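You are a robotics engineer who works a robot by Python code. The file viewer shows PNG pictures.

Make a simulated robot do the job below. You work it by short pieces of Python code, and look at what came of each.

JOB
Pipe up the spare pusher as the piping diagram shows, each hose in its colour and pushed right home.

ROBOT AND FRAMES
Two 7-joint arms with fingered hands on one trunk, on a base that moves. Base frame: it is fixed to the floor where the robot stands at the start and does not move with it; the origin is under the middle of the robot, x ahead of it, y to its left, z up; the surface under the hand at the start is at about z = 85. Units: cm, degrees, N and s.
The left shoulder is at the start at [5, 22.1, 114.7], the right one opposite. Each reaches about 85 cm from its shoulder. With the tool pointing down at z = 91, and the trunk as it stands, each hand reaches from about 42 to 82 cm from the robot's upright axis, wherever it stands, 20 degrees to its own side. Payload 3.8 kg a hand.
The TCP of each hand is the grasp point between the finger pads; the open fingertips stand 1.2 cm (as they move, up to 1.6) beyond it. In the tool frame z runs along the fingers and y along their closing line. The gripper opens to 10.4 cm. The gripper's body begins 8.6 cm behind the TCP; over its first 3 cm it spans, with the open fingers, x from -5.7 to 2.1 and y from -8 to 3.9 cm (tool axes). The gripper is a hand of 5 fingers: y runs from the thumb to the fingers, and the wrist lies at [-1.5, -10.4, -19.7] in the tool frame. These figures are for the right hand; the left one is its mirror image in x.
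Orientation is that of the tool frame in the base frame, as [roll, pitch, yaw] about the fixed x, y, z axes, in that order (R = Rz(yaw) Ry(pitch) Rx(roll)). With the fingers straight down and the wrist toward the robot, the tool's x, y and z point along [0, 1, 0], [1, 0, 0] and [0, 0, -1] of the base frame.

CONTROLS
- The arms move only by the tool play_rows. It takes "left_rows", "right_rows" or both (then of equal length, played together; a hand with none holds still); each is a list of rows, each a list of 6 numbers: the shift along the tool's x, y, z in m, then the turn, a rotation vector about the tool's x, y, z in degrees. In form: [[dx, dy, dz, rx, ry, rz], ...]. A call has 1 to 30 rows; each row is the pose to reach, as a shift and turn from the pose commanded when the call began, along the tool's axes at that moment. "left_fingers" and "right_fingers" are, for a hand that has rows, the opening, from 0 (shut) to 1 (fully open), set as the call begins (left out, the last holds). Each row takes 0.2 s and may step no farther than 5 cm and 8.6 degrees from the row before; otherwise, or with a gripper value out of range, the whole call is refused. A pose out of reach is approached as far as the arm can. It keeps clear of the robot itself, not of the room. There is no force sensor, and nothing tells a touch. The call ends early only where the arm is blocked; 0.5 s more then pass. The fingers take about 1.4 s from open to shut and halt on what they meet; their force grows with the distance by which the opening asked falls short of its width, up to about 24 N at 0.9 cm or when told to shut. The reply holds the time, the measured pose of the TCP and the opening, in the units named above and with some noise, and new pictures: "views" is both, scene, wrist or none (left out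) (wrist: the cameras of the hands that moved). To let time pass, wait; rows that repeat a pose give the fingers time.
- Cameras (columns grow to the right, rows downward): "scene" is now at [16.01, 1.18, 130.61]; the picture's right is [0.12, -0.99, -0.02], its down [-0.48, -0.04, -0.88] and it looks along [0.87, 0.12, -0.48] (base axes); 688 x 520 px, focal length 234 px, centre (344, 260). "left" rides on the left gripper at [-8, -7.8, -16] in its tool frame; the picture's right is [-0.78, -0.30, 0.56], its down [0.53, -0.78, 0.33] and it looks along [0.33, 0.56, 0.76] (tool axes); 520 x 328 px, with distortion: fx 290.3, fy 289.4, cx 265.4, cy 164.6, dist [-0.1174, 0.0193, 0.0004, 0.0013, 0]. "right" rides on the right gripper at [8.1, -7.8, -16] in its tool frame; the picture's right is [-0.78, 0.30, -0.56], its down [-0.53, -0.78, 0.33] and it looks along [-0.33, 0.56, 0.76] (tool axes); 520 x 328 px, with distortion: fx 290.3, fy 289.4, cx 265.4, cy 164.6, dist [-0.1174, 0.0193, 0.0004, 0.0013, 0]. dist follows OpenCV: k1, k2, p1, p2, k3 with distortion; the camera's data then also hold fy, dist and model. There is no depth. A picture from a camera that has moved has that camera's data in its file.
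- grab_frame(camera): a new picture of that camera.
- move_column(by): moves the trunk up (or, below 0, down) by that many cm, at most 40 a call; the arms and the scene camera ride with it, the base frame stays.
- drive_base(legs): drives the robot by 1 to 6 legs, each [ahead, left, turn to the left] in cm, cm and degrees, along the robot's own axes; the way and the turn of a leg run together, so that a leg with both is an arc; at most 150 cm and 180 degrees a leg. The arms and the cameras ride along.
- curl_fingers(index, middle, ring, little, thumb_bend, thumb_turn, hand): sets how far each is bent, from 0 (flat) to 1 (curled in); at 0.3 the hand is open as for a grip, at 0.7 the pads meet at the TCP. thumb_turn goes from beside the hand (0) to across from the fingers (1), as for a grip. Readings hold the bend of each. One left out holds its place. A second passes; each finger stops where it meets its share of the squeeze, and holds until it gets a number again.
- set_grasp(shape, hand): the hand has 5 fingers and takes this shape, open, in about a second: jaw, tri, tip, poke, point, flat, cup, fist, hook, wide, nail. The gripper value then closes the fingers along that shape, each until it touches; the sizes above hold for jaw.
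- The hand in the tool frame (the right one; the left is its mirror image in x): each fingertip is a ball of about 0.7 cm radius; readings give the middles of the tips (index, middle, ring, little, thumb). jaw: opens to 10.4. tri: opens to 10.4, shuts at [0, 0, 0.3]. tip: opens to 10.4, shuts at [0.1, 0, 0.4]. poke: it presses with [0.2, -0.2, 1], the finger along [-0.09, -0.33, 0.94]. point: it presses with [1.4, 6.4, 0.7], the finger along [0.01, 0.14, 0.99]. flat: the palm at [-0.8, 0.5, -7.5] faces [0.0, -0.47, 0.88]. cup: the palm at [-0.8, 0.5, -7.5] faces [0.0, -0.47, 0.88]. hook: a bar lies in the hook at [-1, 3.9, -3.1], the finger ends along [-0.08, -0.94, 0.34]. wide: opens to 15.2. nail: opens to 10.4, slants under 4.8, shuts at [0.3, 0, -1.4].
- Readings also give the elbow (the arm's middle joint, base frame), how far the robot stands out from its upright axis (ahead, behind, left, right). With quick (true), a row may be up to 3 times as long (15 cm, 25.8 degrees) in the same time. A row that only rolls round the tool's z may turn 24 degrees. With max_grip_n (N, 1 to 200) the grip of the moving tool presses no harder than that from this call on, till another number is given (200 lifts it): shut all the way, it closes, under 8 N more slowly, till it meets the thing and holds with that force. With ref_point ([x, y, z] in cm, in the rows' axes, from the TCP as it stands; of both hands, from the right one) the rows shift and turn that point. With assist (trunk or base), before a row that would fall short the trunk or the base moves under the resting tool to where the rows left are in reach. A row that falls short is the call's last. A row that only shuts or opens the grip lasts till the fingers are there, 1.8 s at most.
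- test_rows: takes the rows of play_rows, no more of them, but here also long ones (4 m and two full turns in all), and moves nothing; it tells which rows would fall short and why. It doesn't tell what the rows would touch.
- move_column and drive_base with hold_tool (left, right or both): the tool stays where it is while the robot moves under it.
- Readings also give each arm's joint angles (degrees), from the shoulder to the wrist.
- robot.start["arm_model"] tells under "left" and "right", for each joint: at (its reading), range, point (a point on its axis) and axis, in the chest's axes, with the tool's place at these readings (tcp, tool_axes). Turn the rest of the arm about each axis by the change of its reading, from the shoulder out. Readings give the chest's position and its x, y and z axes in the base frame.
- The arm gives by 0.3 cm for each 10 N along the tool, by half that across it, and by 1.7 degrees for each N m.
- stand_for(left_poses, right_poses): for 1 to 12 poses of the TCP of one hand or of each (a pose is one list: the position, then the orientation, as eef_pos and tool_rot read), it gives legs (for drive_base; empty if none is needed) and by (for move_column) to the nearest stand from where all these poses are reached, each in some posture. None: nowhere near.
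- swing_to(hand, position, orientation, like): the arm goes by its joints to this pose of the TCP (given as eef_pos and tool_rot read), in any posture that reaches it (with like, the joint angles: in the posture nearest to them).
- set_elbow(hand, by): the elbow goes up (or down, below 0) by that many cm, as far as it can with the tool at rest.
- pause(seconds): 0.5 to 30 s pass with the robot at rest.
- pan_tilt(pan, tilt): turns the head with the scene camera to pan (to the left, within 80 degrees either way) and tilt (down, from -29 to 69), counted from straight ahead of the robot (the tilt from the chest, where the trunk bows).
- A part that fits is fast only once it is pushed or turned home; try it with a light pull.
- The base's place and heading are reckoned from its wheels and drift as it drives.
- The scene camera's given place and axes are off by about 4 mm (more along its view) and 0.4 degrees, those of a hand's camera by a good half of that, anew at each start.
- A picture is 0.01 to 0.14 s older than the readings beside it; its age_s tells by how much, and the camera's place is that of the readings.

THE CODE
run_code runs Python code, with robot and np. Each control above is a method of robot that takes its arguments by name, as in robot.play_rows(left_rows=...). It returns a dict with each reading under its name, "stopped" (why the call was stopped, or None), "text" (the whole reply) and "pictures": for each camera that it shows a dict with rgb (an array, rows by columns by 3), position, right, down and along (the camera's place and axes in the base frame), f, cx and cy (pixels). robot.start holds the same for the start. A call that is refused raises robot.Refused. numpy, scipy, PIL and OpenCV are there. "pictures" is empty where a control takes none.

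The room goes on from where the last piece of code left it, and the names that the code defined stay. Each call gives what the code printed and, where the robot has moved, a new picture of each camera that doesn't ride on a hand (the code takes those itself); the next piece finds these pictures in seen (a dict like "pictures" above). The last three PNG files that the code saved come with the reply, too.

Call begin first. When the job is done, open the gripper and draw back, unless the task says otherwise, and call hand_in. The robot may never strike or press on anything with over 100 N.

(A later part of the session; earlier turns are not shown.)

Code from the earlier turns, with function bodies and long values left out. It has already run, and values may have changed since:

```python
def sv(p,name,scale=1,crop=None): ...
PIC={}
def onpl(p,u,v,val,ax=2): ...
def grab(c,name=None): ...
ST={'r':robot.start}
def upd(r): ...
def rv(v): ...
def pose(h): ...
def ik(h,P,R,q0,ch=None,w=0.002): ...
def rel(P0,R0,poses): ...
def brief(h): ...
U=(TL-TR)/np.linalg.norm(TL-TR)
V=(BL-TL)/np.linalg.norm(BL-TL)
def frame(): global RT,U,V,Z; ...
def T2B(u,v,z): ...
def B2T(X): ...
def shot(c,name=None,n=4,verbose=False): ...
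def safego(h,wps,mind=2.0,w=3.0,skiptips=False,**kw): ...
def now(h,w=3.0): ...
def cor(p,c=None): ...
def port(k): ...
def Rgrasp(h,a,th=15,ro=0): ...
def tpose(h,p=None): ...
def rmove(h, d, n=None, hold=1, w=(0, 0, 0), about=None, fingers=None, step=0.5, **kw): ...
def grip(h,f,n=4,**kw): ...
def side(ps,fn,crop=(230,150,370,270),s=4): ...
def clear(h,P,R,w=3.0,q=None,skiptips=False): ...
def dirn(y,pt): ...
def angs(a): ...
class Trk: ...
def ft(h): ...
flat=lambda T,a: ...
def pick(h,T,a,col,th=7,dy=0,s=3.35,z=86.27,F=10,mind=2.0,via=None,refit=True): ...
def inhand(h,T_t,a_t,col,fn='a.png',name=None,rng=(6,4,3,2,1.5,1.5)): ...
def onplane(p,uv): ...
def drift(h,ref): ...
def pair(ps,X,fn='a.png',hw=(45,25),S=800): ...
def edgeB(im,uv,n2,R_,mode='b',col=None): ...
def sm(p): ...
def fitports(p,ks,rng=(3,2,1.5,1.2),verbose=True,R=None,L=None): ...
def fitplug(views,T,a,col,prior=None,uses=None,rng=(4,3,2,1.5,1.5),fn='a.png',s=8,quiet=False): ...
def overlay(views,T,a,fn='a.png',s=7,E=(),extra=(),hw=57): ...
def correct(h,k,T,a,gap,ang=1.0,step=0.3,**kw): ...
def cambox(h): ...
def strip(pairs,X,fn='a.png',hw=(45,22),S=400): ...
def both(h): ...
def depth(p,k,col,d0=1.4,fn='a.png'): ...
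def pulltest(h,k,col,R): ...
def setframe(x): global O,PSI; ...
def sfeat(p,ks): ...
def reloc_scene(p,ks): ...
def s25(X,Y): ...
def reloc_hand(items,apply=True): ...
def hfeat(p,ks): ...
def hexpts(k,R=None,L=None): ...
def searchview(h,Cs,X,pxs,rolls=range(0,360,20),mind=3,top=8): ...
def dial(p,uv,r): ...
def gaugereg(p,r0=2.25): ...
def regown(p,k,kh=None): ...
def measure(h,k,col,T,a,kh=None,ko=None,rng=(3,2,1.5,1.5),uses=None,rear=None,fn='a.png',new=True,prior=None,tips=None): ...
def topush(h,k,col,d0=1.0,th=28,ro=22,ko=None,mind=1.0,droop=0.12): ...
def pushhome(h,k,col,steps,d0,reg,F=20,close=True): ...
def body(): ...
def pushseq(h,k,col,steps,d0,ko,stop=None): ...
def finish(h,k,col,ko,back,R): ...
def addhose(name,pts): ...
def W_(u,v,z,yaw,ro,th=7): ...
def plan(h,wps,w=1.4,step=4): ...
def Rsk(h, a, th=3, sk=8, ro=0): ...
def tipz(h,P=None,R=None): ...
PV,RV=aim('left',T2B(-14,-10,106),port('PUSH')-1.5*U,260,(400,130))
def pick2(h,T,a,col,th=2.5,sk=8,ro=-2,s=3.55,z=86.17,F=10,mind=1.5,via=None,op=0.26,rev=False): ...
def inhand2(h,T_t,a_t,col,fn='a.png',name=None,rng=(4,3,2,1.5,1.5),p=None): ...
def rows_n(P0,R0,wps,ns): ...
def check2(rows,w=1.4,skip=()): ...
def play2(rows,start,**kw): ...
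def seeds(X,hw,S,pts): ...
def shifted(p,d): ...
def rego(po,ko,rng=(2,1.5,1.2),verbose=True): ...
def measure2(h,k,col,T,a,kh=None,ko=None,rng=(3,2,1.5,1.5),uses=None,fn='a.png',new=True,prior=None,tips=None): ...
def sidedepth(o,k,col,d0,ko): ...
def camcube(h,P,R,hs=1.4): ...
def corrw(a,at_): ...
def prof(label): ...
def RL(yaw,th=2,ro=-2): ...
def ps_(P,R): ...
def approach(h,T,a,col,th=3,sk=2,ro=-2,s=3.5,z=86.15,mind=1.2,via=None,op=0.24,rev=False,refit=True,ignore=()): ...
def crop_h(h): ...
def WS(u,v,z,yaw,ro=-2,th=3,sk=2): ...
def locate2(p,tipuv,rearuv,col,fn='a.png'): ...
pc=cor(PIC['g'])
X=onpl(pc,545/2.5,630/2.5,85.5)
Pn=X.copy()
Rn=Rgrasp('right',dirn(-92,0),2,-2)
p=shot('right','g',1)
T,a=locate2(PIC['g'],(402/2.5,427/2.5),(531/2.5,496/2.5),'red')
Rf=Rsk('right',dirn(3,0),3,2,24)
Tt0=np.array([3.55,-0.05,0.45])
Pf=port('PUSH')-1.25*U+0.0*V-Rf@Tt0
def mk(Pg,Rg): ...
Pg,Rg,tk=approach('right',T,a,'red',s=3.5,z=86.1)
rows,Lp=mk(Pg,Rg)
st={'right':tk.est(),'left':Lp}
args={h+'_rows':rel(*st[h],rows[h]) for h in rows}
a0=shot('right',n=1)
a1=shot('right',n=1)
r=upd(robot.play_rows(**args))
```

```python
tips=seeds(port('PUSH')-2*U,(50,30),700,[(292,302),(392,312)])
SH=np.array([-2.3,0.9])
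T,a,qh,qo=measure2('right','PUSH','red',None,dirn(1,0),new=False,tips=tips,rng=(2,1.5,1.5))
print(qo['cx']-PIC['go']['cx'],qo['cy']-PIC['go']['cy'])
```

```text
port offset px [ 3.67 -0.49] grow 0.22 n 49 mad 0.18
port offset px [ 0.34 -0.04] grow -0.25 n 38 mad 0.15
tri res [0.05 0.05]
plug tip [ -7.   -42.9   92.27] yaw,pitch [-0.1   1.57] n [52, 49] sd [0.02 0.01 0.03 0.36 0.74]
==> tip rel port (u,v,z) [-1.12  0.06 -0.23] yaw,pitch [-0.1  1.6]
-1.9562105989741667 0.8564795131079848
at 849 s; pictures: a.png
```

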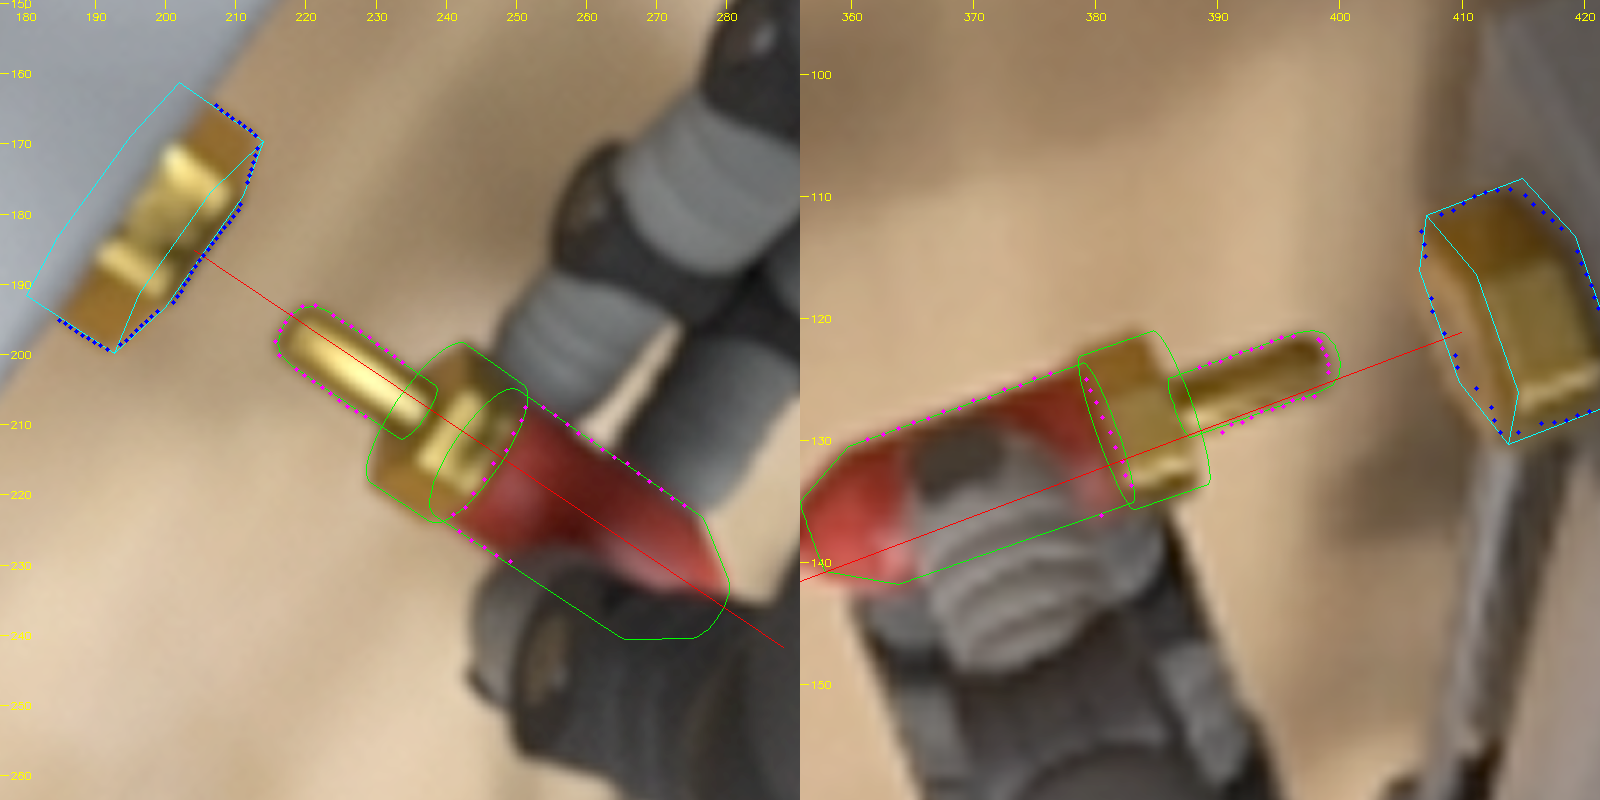

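```python
SH=np.array([-2.0,0.9])
def feed(h,k,col,T,a,dep=1.15,ko=None,kh=None,zb=0.03):
    o='left' if h=='right' else 'right'
    shot(h,'gh',1); shot(o,'go',1)
    qh=regown(PIC['gh'],k,kh); qo=rego(PIC['go'],ko or [k])
    T2,a2=fitplug([qh,qo],T,a,col,rng=(2.5,1.5),fn=None)
    e=RT.T@(T2-port(k)); print('fresh',e,np.round(angs(a2),1))
    if np.linalg.norm(T2-T)>0.35 or a2@a<np.cos(np.radians(5)):
        overlay([qh,qo],T2,a2); print('NOT FED'); return None
    P0,R0=tpose(h,PIC['gh']); y,pt=angs(a2)
    w=corrw(a2,dirn(np.clip(y,-1,1),np.clip(pt,-0.5,2.0)))
    def at_(tip,f): return (tip+rv(w*f)@(P0-T2),rv(w*f)@R0)
    g=min(-e[0],0.6); X1=port(k)-g*U+[0,0,zb]
    poses=[at_(T2+(X1-T2)*f,f) for f in(0.5,1,1)]
    n=int(np.ceil((g+dep)/0.2)); poses+=[at_(X1+(g+dep)*U*i/n,1) for i in range(1,n+1)]; poses.append(poses[-1])
    r=upd(robot.play_rows(**{h+'_rows':rel(P0,R0,poses)})); print(r['stopped'],r[h+'_gripper_width'],ft(h))
    shot(h,'gh',1); shot(o,'go',1); brief(h)
    strip([(PIC['gh'],PIC['go'])],port(k)-1.5*U,'a.png',hw=(50,30),S=700)
    return True
feed('right','PUSH','red',T,a)
```

```text
port offset px [ 3.67 -0.49] grow 0.2 n 49 mad 0.18
port offset px [0.06 0.03] grow -0.21 n 38 mad 0.16
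plug tip [ -7.   -42.9   92.26] yaw,pitch [-0.07  1.59] n [52, 49] sd [0.02 0.01 0.03 0.36 0.74]
fresh [-1.12  0.06 -0.24] [-0.1  1.6]
None 0.88 [[0.75, 1.02, 0.41], [-0.15, -1.4, 0.31]]
right pos [79.87, -41.6, 92.77] rot [-156.3, -3.1, 10.1] w 0.88 q [94.8, 38.9, -120.5, 67.1, -90.4, 67.3, -64.4] elb [49.56, -52.6, 128.27] t 851.7
at 852 s; pictures: scene, a.png
```

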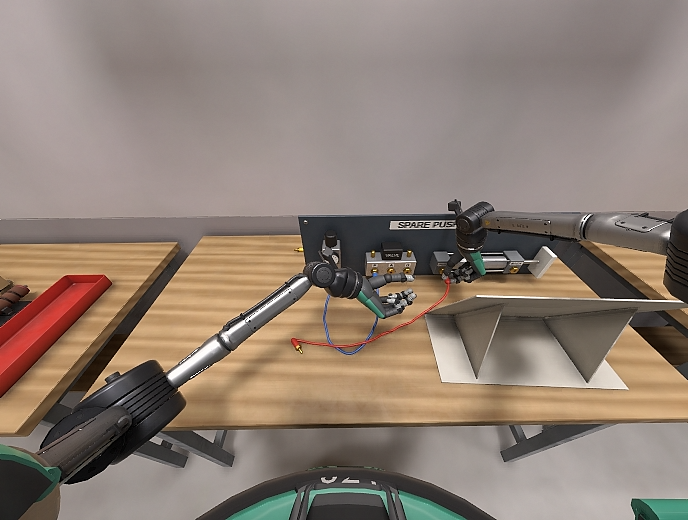

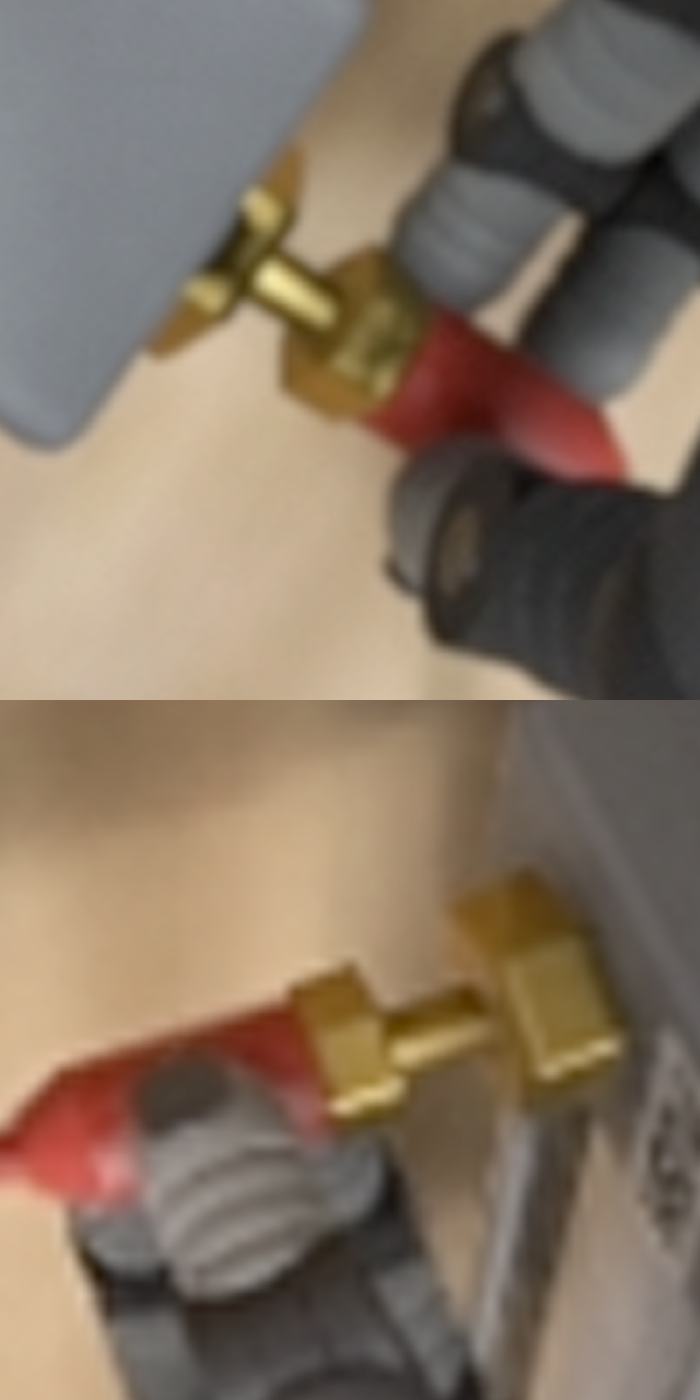

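```python
pr=lambda k:(lambda T,a:(RT.T@(T-port(k)))[1:]/0.06)
T,a,qh,qo=measure2('right','PUSH','red',port('PUSH')+0.5*U,U,new=False,uses=[('sleeve',),('sleeve',)],prior=pr('PUSH'),rng=(4,3,2,1.5))
```

```text
port offset px [6.31 2.6 ] grow -0.02 n 8 mad 0.08
port offset px [1.04 0.12] grow -0.18 n 40 mad 0.11
plug tip [ -5.39 -43.02  92.48] yaw,pitch [0.62 3.23] n [22, 24] sd [0.02 0.07 0.08 1.18 1.39]
==> tip rel port (u,v,z) [ 0.49 -0.06 -0.02] yaw,pitch [0.6 3.2]
at 852 s; pictures: a.png
```

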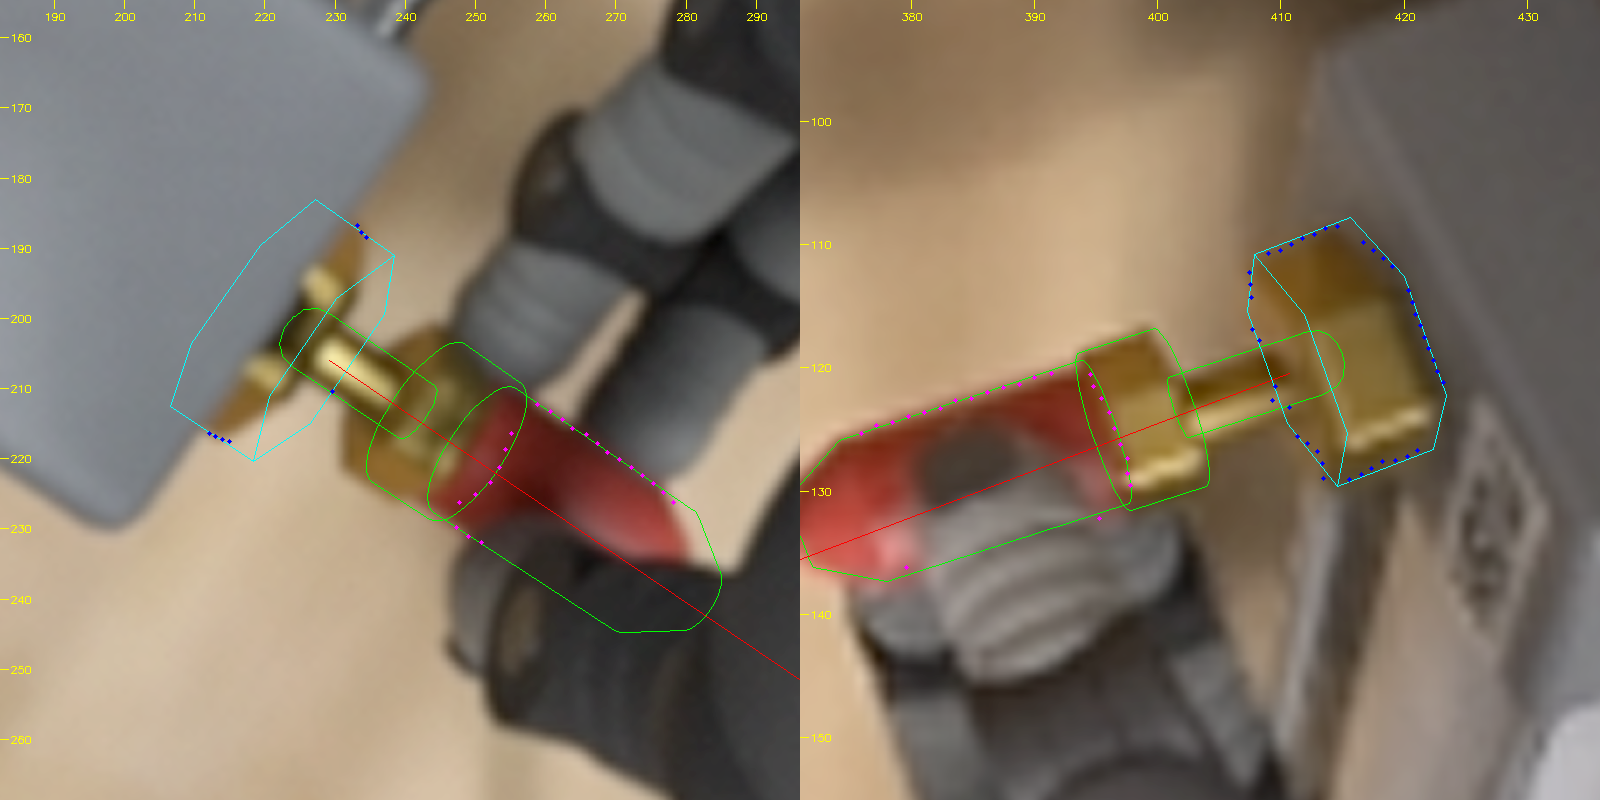

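```python
SH=np.array([-1.2,1.0])
rmove('right',RT@np.array([0.4,0,0.12]),step=0.15,hold=1)
d,pt,p=sidedepth('left','PUSH','red',0.8,['PUSH']); print(d,pt,ft('right'))
PIC['go']=p; shot('right','gh',1); strip([(PIC['gh'],PIC['go'])],port('PUSH')-1.5*U,'a.png',hw=(50,30),S=700)
```

```text
rmove right asked [ 0.4  -0.    0.12] got [0.2  0.04 0.01] rot [0.07 0.01 0.14] at [ -8.51 -43.47  92.96] w 0.86
0.7680338825622547 1.5851507407470173 [[0.75, 1.02, 0.41], [-0.15, -1.4, 0.31]]
at 853 s; pictures: scene, a.png
```

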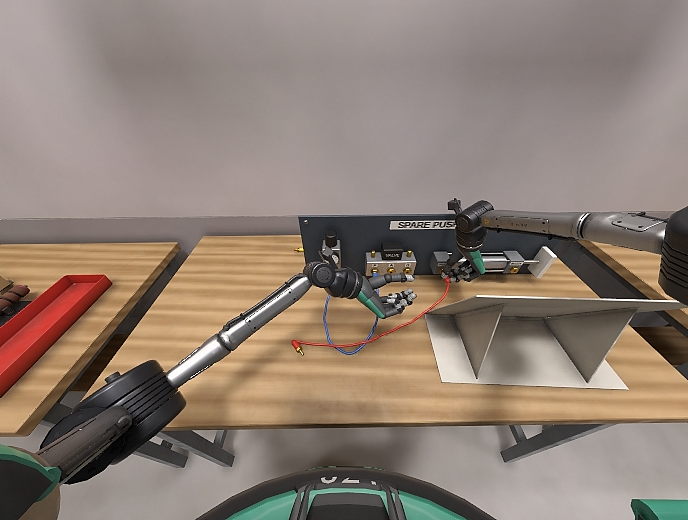

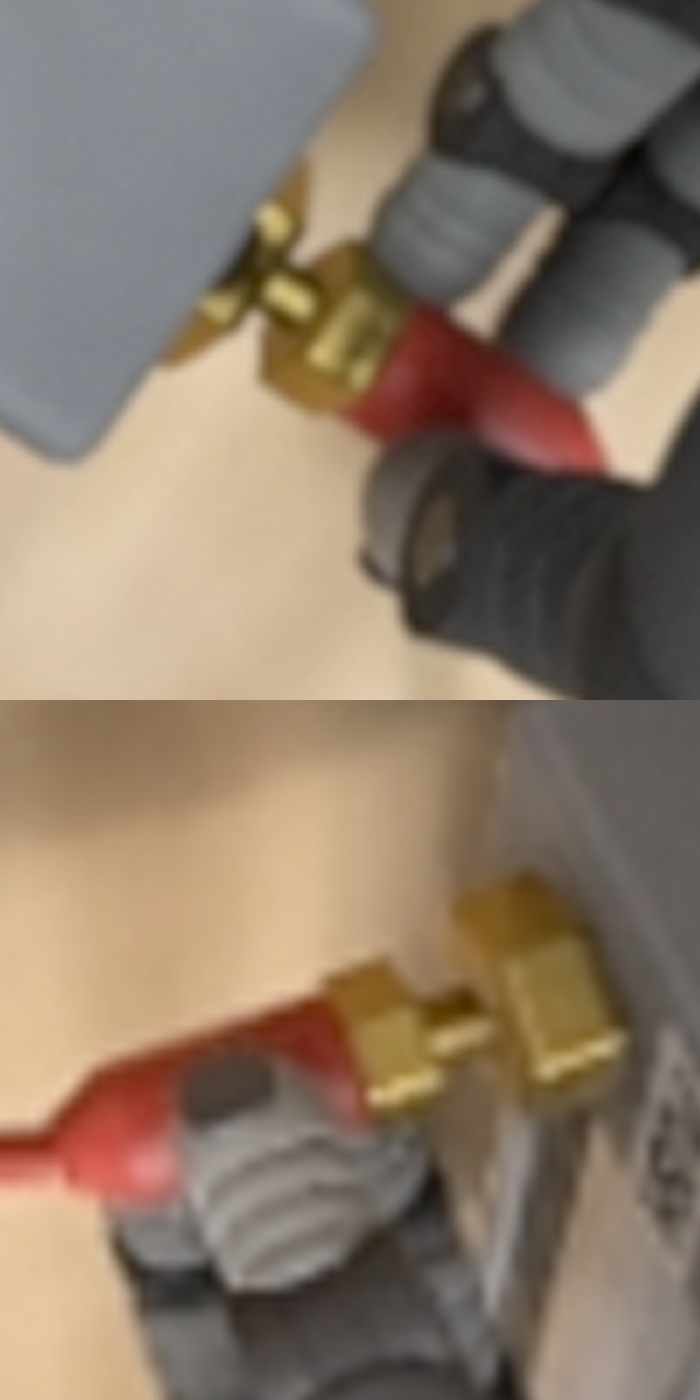

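```python
rmove('right',RT@np.array([0.35,0,0.04]),step=0.15,hold=1)
d,pt,p=sidedepth('left','PUSH','red',1.0,['PUSH']); print(d,pt,ft('right')); brief('right')
PIC['go']=p; shot('right','gh',1); strip([(PIC['gh'],PIC['go'])],port('PUSH')-1.5*U,'a.png',hw=(50,30),S=700)
sv(grab('scene'),'b.png',8,(430,190,510,240))
```

```text
rmove right asked [ 0.35 -0.    0.04] got [ 0.37 -0.08  0.04] rot [-0.02  0.06  0.07] at [ -8.12 -43.55  92.99] w 0.94
0.919443062413745 1.1620321840126224 [[0.68, 0.99, 0.27], [-0.15, -1.4, 0.31]]
right pos [80.46, -41.49, 93.05] rot [-156.3, -3.0, 10.2] w 0.94 q [94.2, 37.5, -120.0, 64.4, -89.6, 67.7, -65.9] elb [49.73, -52.32, 128.03] t 854.0
at 854 s; pictures: scene, a.png, b.png
```

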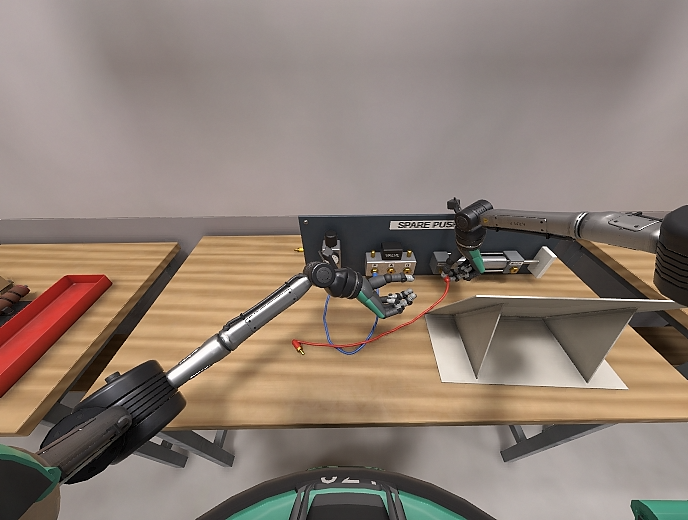

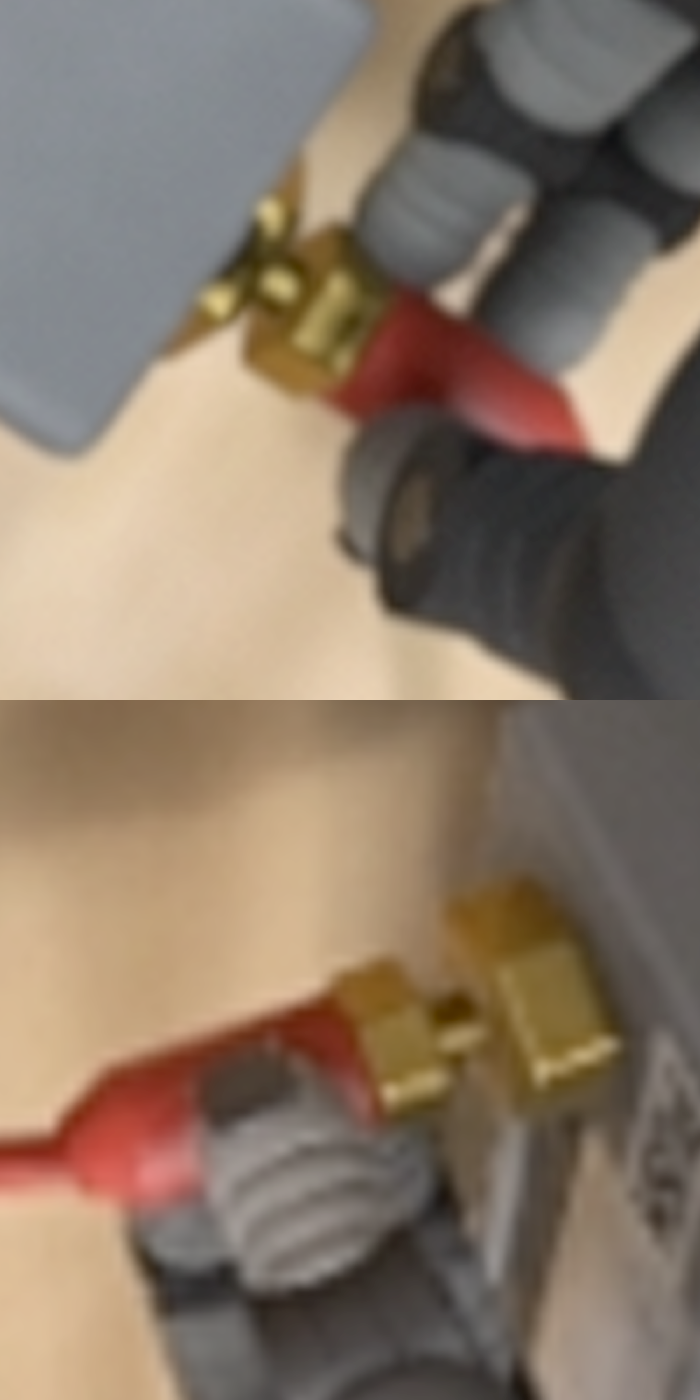

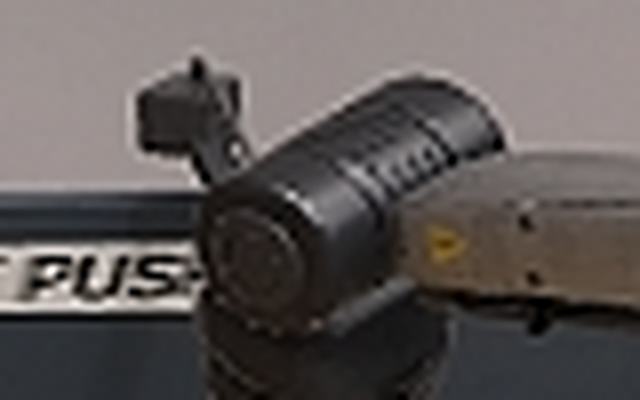

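```python
measure_old=measure; measure=measure2
rmove('right',-0.4*U,step=0.2,hold=0)
Rp=Rgrasp('right',U,28,22); Pp=port('PUSH')-4.1*U-Rp@np.array([0,-0.05,0.35]); q,e,ea=ik('right',Pp,Rp,ST['r']['right_joint angles']); print(q,e,clear('right',Pp,Rp,2.5,q))
out=topush('right','PUSH','red',0.92,ko=['PUSH'])
```

```text
rmove right asked [-0.4  0.   0. ] got [ 0.01  0.09 -0.09] rot [ 0.09 -0.14 -0.06] at [ -8.11 -43.45  92.9 ] w 0.95
[  93.74   52.4  -119.45   94.1  -123.15   60.38  -19.63] 0.0007621545864927623 {'panel': (8.2, 'h22'), 'reg': (27.6, 'h21'), 'valve': (7.8, 'h7'), 'cyl': (3.3, 'h0'), 'stand': (2.4, 'fa6'), 'blue': (17.5, 'h7'), 'table': (5.4, 'h1'), 'wall': (30.4, 'h22'), 'arm': (8.1, '21-2')}
grip 2.53 [0.6, 0.6, 0.95, 0.96, 0.6, 1.0] [[0.75, 1.96, 0.35], [-0.95, 1.98, 0.34], [-0.02, -2.07, 0.27]]
rmove right asked [-1.88 -1.21  2.74] got [-1.83 -1.48  2.82] rot [ 0.06 -0.01  0.1 ] at [ -9.82 -44.74  95.89] w 2.53
grip 2.76 [0.6, 0.93, 0.95, 0.96, 0.6, 1.0] [[-0.03, 2.03, 0.39], [-0.84, -0.46, -4.73], [0.02, -2.17, 0.31]]
path: worst clearance ('stand', 3.1, 'h16', 3) ik err 0.02 q end [  99.81   54.98 -123.98   98.49 -121.55   60.66  -19.41]
right pos [77.25, -42.26, 94.8] rot [-154.9, -25.6, -5.7] w 2.76 q [98.7, 55.2, -122.8, 98.3, -121.6, 60.9, -19.4] elb [44.13, -59.14, 129.1] t 864.1
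  now [-11.37 -43.95  94.8 ] {'panel': (9.7, 'h0'), 'reg': (29.5, 'h21'), 'valve': (9.2, 'h2'), 'cyl': (4.6, 'h0'), 'stand': (3.0, 'h16'), 'blue': (18.9, 'h7'), 'table': (7.4, 'h1'), 'wall': (31.6, 'h22'), 'arm': (10.2, '21-2')}
port offset px [ 0.93 -0.8 ] grow 0.25 n 63 mad 0.07
port offset px [-0.45  0.75] grow -0.18 n 36 mad 0.11
plug tip [ -4.93 -42.96  92.5 ] yaw,pitch [-0.59  0.65] n [35, 35] sd [0.02 0.05 0.07 0.82 1.12]
==> tip rel port (u,v,z) [ 0.95  0.   -0.  ] yaw,pitch [-0.6  0.7]
to [-10.8  -43.57  93.94] meas-target [0.19 0.03 0.04] [ 0.04  0.05 -0.01] [-0.03 -0.33  0.22] w 2.76
to [-10.43 -43.3   93.28] meas-target [ 0.1   0.06 -0.14] [-0.07  0.04 -0.03] [0.02 0.28 0.2 ] w 2.76
to [-10.1  -43.07  92.71] meas-target [-0.06  0.01 -0.08] [-0.06  0.01 -0.14] [-0.02  0.33  0.15] w 2.76
port offset px [ 2.84 -0.25] grow 0.24 n 71 mad 0.07
port offset px [-1.49  1.47] grow -0.15 n 37 mad 0.11
at 867 s; pictures: scene, b.png, a.png, c.png
```

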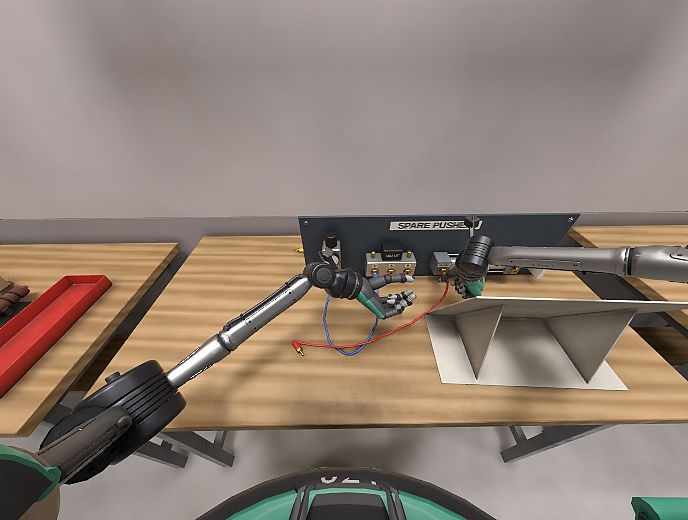

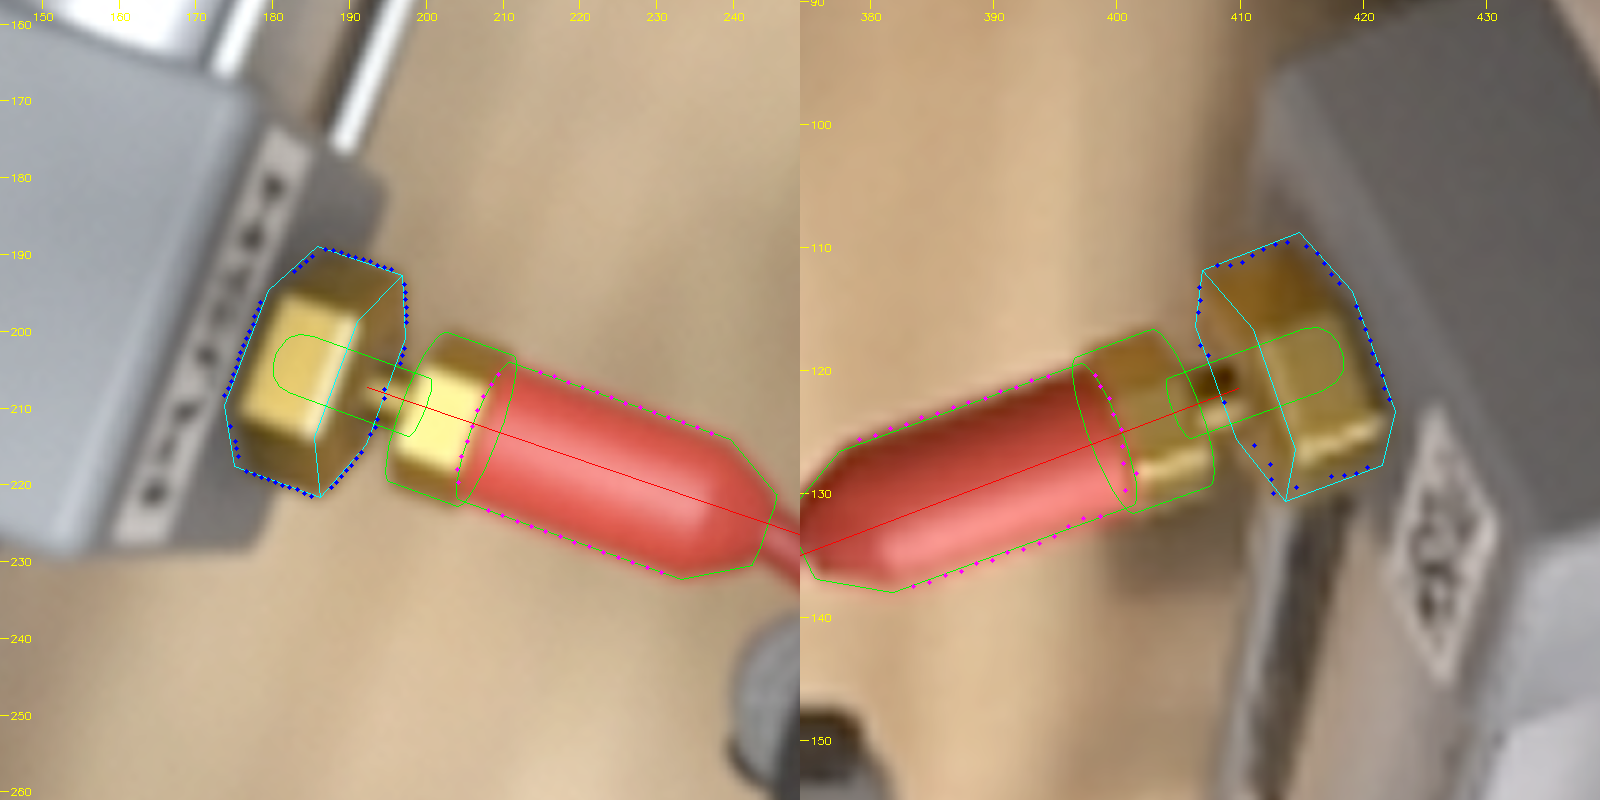

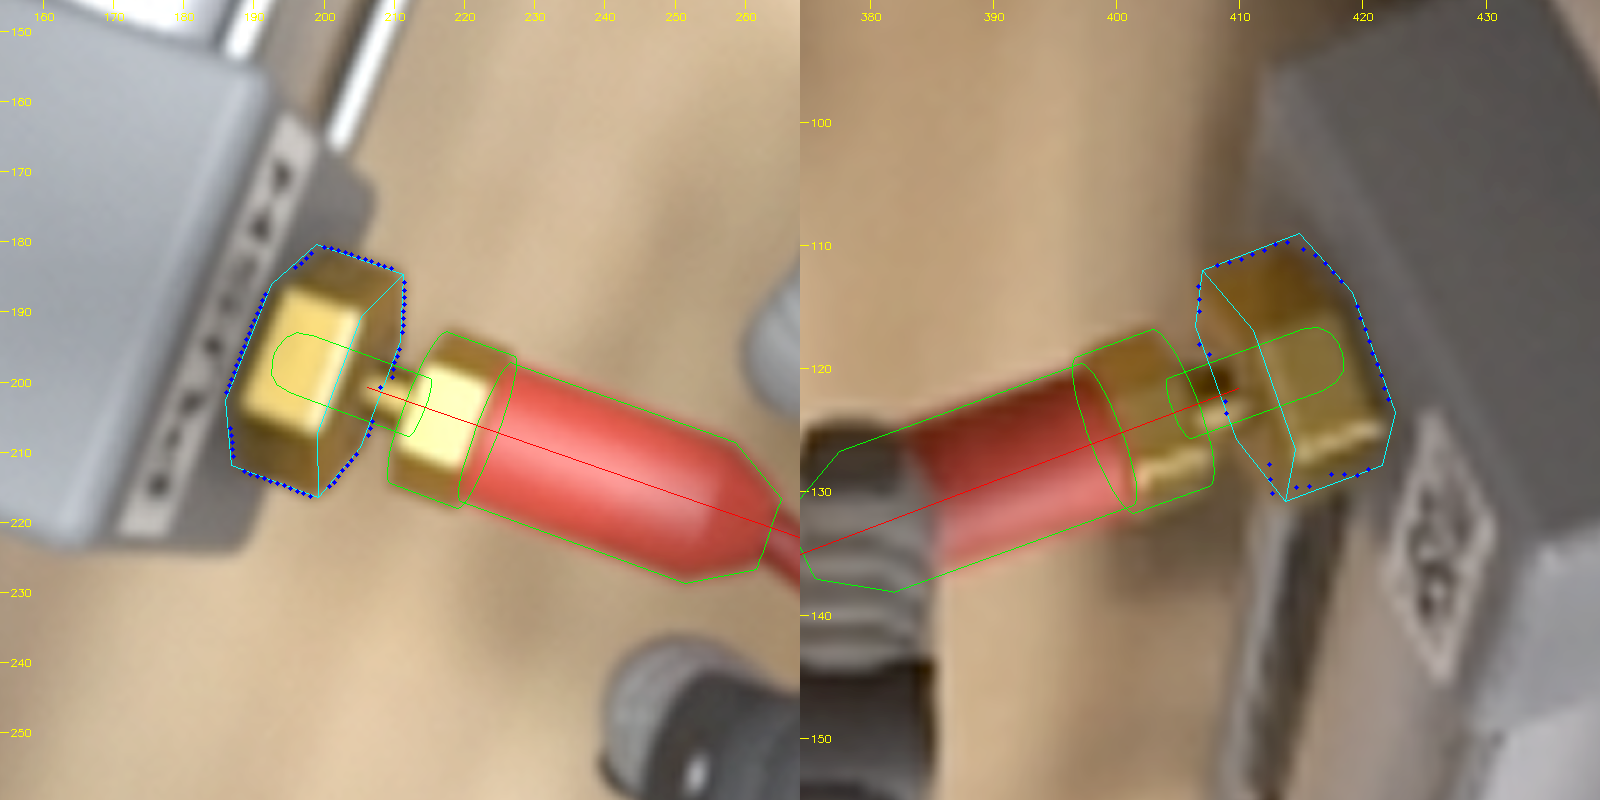

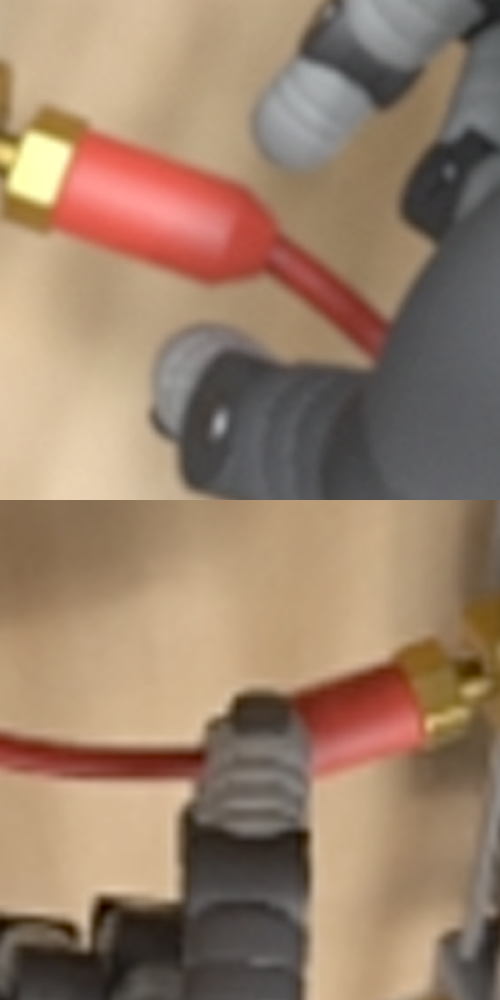

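```python
SH=np.array([-1.5,1.4])
grip('right',0,8,max_grip_n=20); print(sidedepth('left','PUSH','red',0.95,['PUSH'])[:2])
d=pushseq('right','PUSH','red',[(0.45,0,0.1),(0.45,0,0.08),(0.25,0,0)],0.95,['PUSH'])
```

```text
grip 0.58 [0.7, 1.0, 1.0, 1.0, 0.68, 1.0] [[0.1, 0.78, 0.31], [-0.86, -0.22, -5.74], [-0.07, -0.79, 0.21]]
(np.float64(0.9335588123658742), np.float64(1.2555755374814401))
rmove right asked [ 0.45 -0.    0.1 ] got [ 0.   -0.05  0.02] rot [0.02 0.25 0.08] at [-10.1  -43.18  92.72] w 0.49
   depth 0.94 pitch 0.4 chest -0.0267 [[0.1, 0.78, 0.31], [-0.07, -0.79, 0.21]]
rmove right asked [ 0.45 -0.    0.08] got [ 0.07 -0.04  0.02] rot [ 0.    0.23 -0.01] at [-10.03 -43.22  92.74] w 0.48
   depth 1.00 pitch -0.4 chest -0.0257 [[0.14, 0.64, 0.31], [-0.1, -0.59, 0.15]]
rmove right asked [0.25 0.   0.  ] got [0.34 0.23 0.01] rot [ 0.04 -0.06  0.  ] at [ -9.69 -42.99  92.75] w 0.44
   depth 1.35 pitch -0.3 chest -0.0261 [[0.09, 0.57, 0.21], [-0.1, -0.59, 0.15]]
at 873 s; pictures: scene, a.png
```

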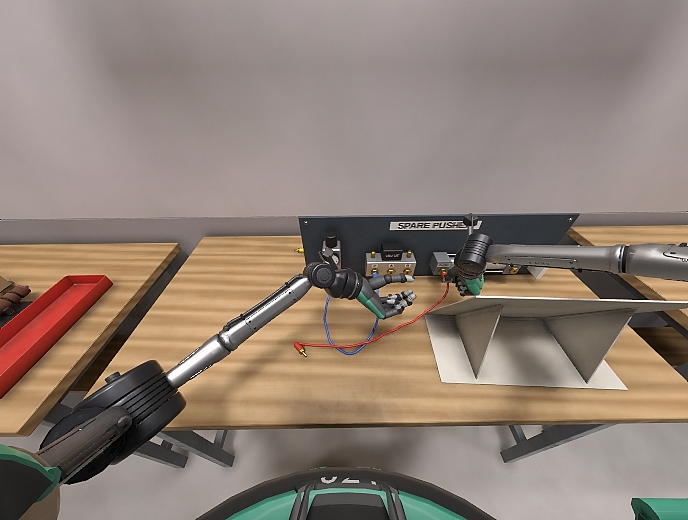

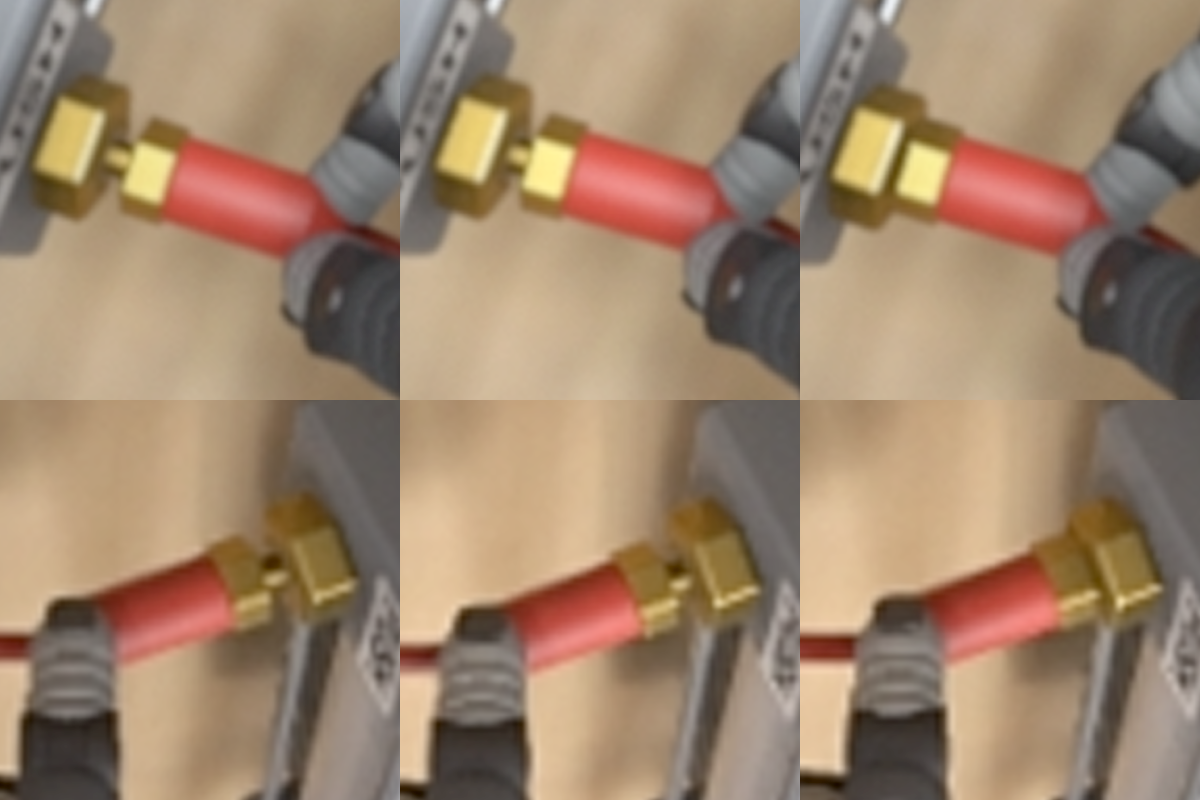

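```python
d=pushseq('right','PUSH','red',[(0.18,0,0),(0.14,0,0),(0.1,0,0.0)],1.35,['PUSH'])
```

```text
rmove right asked [0.18 0.   0.  ] got [ 0.01 -0.03  0.05] rot [0.   0.05 0.06] at [ -9.68 -43.02  92.8 ] w 0.44
   depth 1.40 pitch -0.7 chest -0.0255 [[0.09, 0.57, 0.21], [-0.1, -0.59, 0.15]]
rmove right asked [ 0.14 -0.    0.  ] got [ 0.    0.01 -0.01] rot [-0.02  0.03  0.04] at [ -9.68 -43.01  92.79] w 0.43
   depth 1.36 pitch -0.7 chest -0.0251 [[0.09, 0.57, 0.21], [-0.1, -0.59, 0.15]]
rmove right asked [0.1 0.  0. ] got [-0.08  0.13 -0.1 ] rot [ 0.04  0.09 -0.04] at [ -9.76 -42.88  92.69] w 0.43
   depth 1.39 pitch -0.4 chest -0.0247 [[0.09, 0.57, 0.21], [-0.1, -0.59, 0.15]]
at 875 s; pictures: scene, a.png
```

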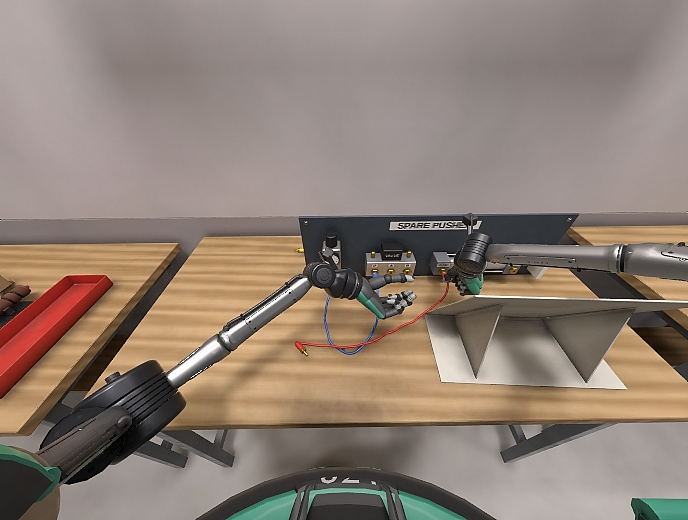

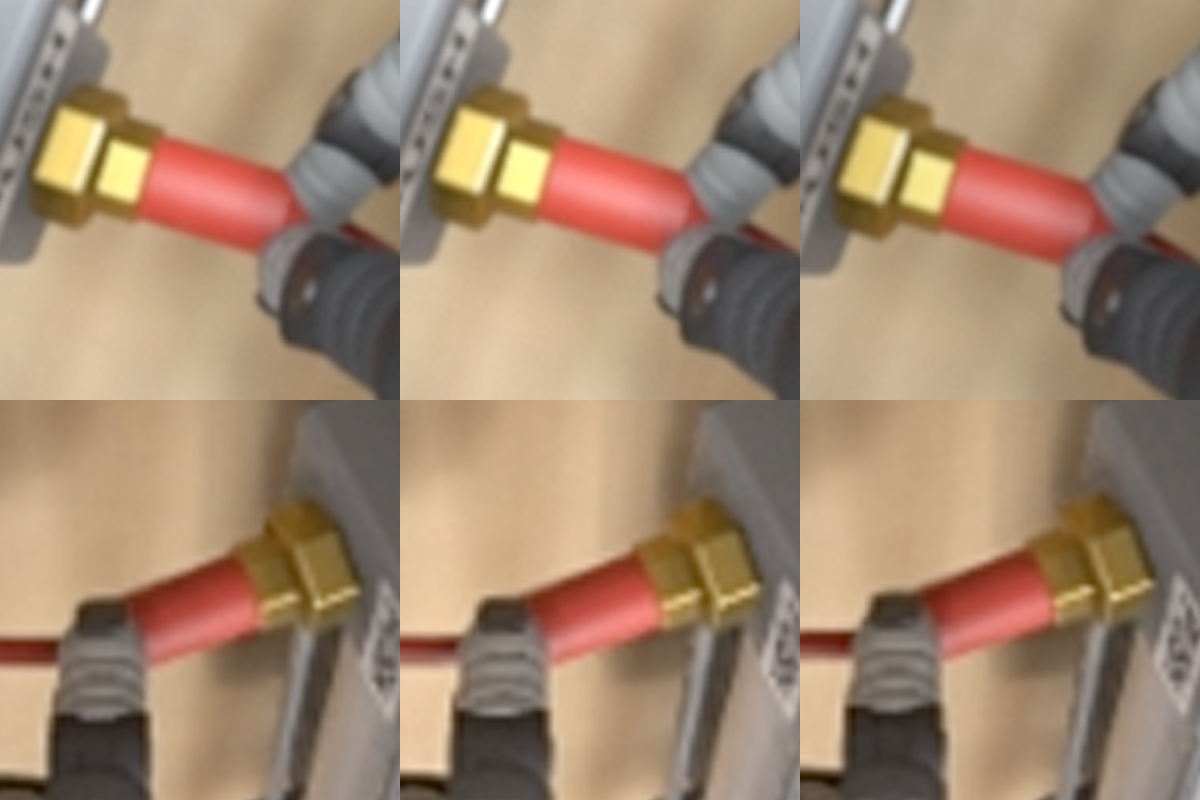

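```python
def owndepth(h,k,col,d0=1.4,p=None,fn=None,sh=(2.5,-0.3)):
    p=p or shot(h,n=2); q=fitports(shifted(cor(p),sh),[k],rng=(4,3,2,1.5,1.2),verbose=False)
    prior=lambda T,a:np.r_[(RT.T@(T-port(k)))[1:]/0.04,(RT.T@a)[2]/0.02]
    T,a=fitplug([q],port(k)+d0*U,U,col,prior,[('sleeve',)],rng=(4,3,2,1.5),fn=fn,quiet=True)
    return round(float((T-port(k))@U),3),np.round(angs(a),1)
print(owndepth('right','PUSH','red'))
for s_ in [(0,0,0.2),(0,0,-0.4),(0,0.25,0.2),(0,-0.5,0),(0,0.25,0)]:
    rmove('right',RT@np.array(s_,float),step=0.15,hold=1); print('   own',owndepth('right','PUSH','red',fn='b.png'),'side',np.round(sidedepth('left','PUSH','red',1.4,['PUSH'])[:2],2))
```

```text
(1.462, array([ 1.5, -0.3]))
rmove right asked [0.  0.  0.2] got [ 0.15 -0.15  0.2 ] rot [-0.02  0.13  0.12] at [ -9.61 -43.03  92.89] w 0.43
   own (1.468, array([ 1.5, -0.6])) side [ 1.37 -1.16]
rmove right asked [ 0.   0.  -0.4] got [-0.04 -0.01 -0.2 ] rot [-0.05 -0.23 -0.06] at [ -9.65 -43.05  92.69] w 0.43
   own (1.476, array([ 0.9, -0.3])) side [ 1.43 -0.19]
rmove right asked [-0.    0.25  0.2 ] got [0.02 0.15 0.06] rot [-0.1   0.07 -0.2 ] at [ -9.63 -42.9   92.75] w 0.44
   own (1.472, array([ 0.1, -0.3])) side [1.42 0.48]
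rmove right asked [ 0.  -0.5  0. ] got [ 0.05 -0.06  0.1 ] rot [ 0.24 -0.04  0.32] at [ -9.58 -42.96  92.85] w 0.44
   own (1.481, array([ 0.9, -0.4])) side [ 1.4  -0.74]
rmove right asked [-0.    0.25  0.  ] got [0.   0.02 0.  ] rot [-0.04  0.03 -0.11] at [ -9.58 -42.94  92.85] w 0.43
   own (1.478, array([ 1.1, -0.5])) side [ 1.43 -0.83]
at 879 s; pictures: scene, b.png
```

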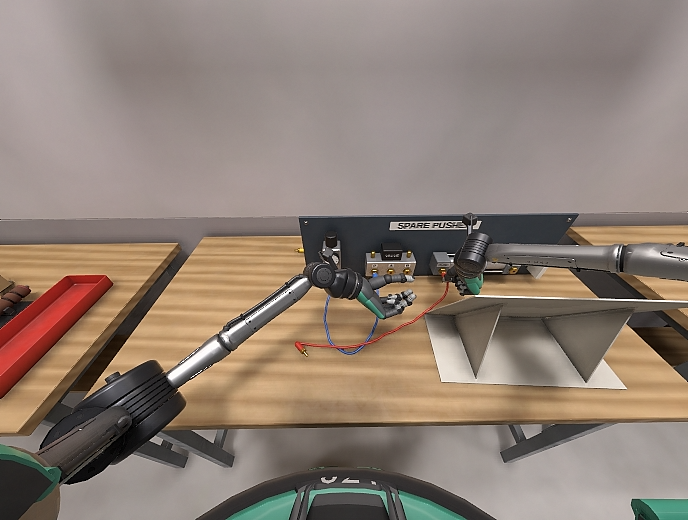

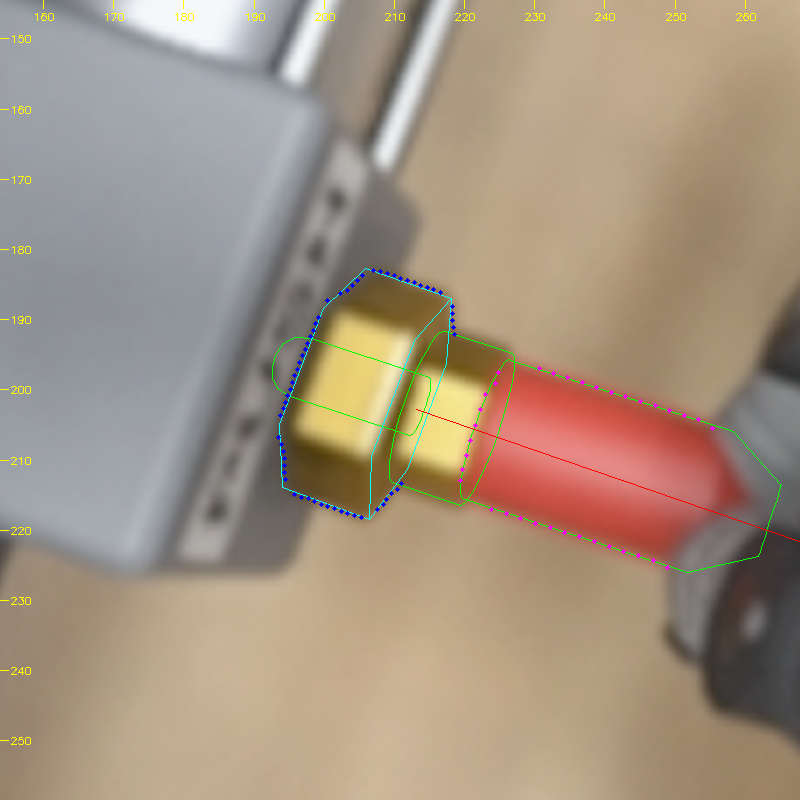

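```python
finish('right','PUSH','red',['PUSH'],1.05,out[0]); print(owndepth('right','PUSH','red',fn='b.png',sh=(1.5,-0.5)))
```

```text
rmove right asked [-1.05  0.    0.  ] got [-0.   -0.13 -0.12] rot [-0.13 -0.4   0.07] at [ -9.58 -43.06  92.73] w 0.43
grip 2.51 [0.59, 0.93, 0.95, 0.96, 0.6, 1.0] [[-0.01, 2.08, 0.36], [-0.79, -0.38, -4.82], [-0.01, -2.11, 0.31]]
released: depth 1.42
to [ -8.23 -43.14  92.81] meas-target [-0.19  0.06  0.15] [-0.12  0.13  0.14] [-0.02  0.36  0.04] w 2.51
grip 0.97 [0.64, 1.0, 1.0, 1.0, 0.66, 1.0] [[0.06, 1.25, 0.36], [-0.76, -0.16, -5.88], [0.0, -1.33, 0.27]]
rmove right asked [-0.3 -0.   0. ] got [ 0.01  0.06 -0.1 ] rot [ 0.01 -0.09  0.02] at [ -8.43 -43.04  92.84] w 0.96
rmove right asked [0.3 0.  0. ] got [ 0.19 -0.1  -0.02] rot [-0.07  0.09  0.02] at [ -8.24 -43.14  92.82] w 0.96
grip 2.7 [0.59, 0.93, 0.95, 0.96, 0.6, 1.0] [[-0.01, 2.13, 0.4], [-0.9, -0.4, -4.83], [-0.03, -2.04, 0.29]]
rmove right asked [-1.62 -1.15  2.88] got [-1.58 -1.14  2.97] rot [ 0.04 -0.06 -0.06] at [ -9.79 -44.26  95.83] w 2.7
pull test depths 1.46 1.46 1.45
(1.465, array([-1. , -0.3]))
at 891 s; pictures: scene, a.png, b.png
```

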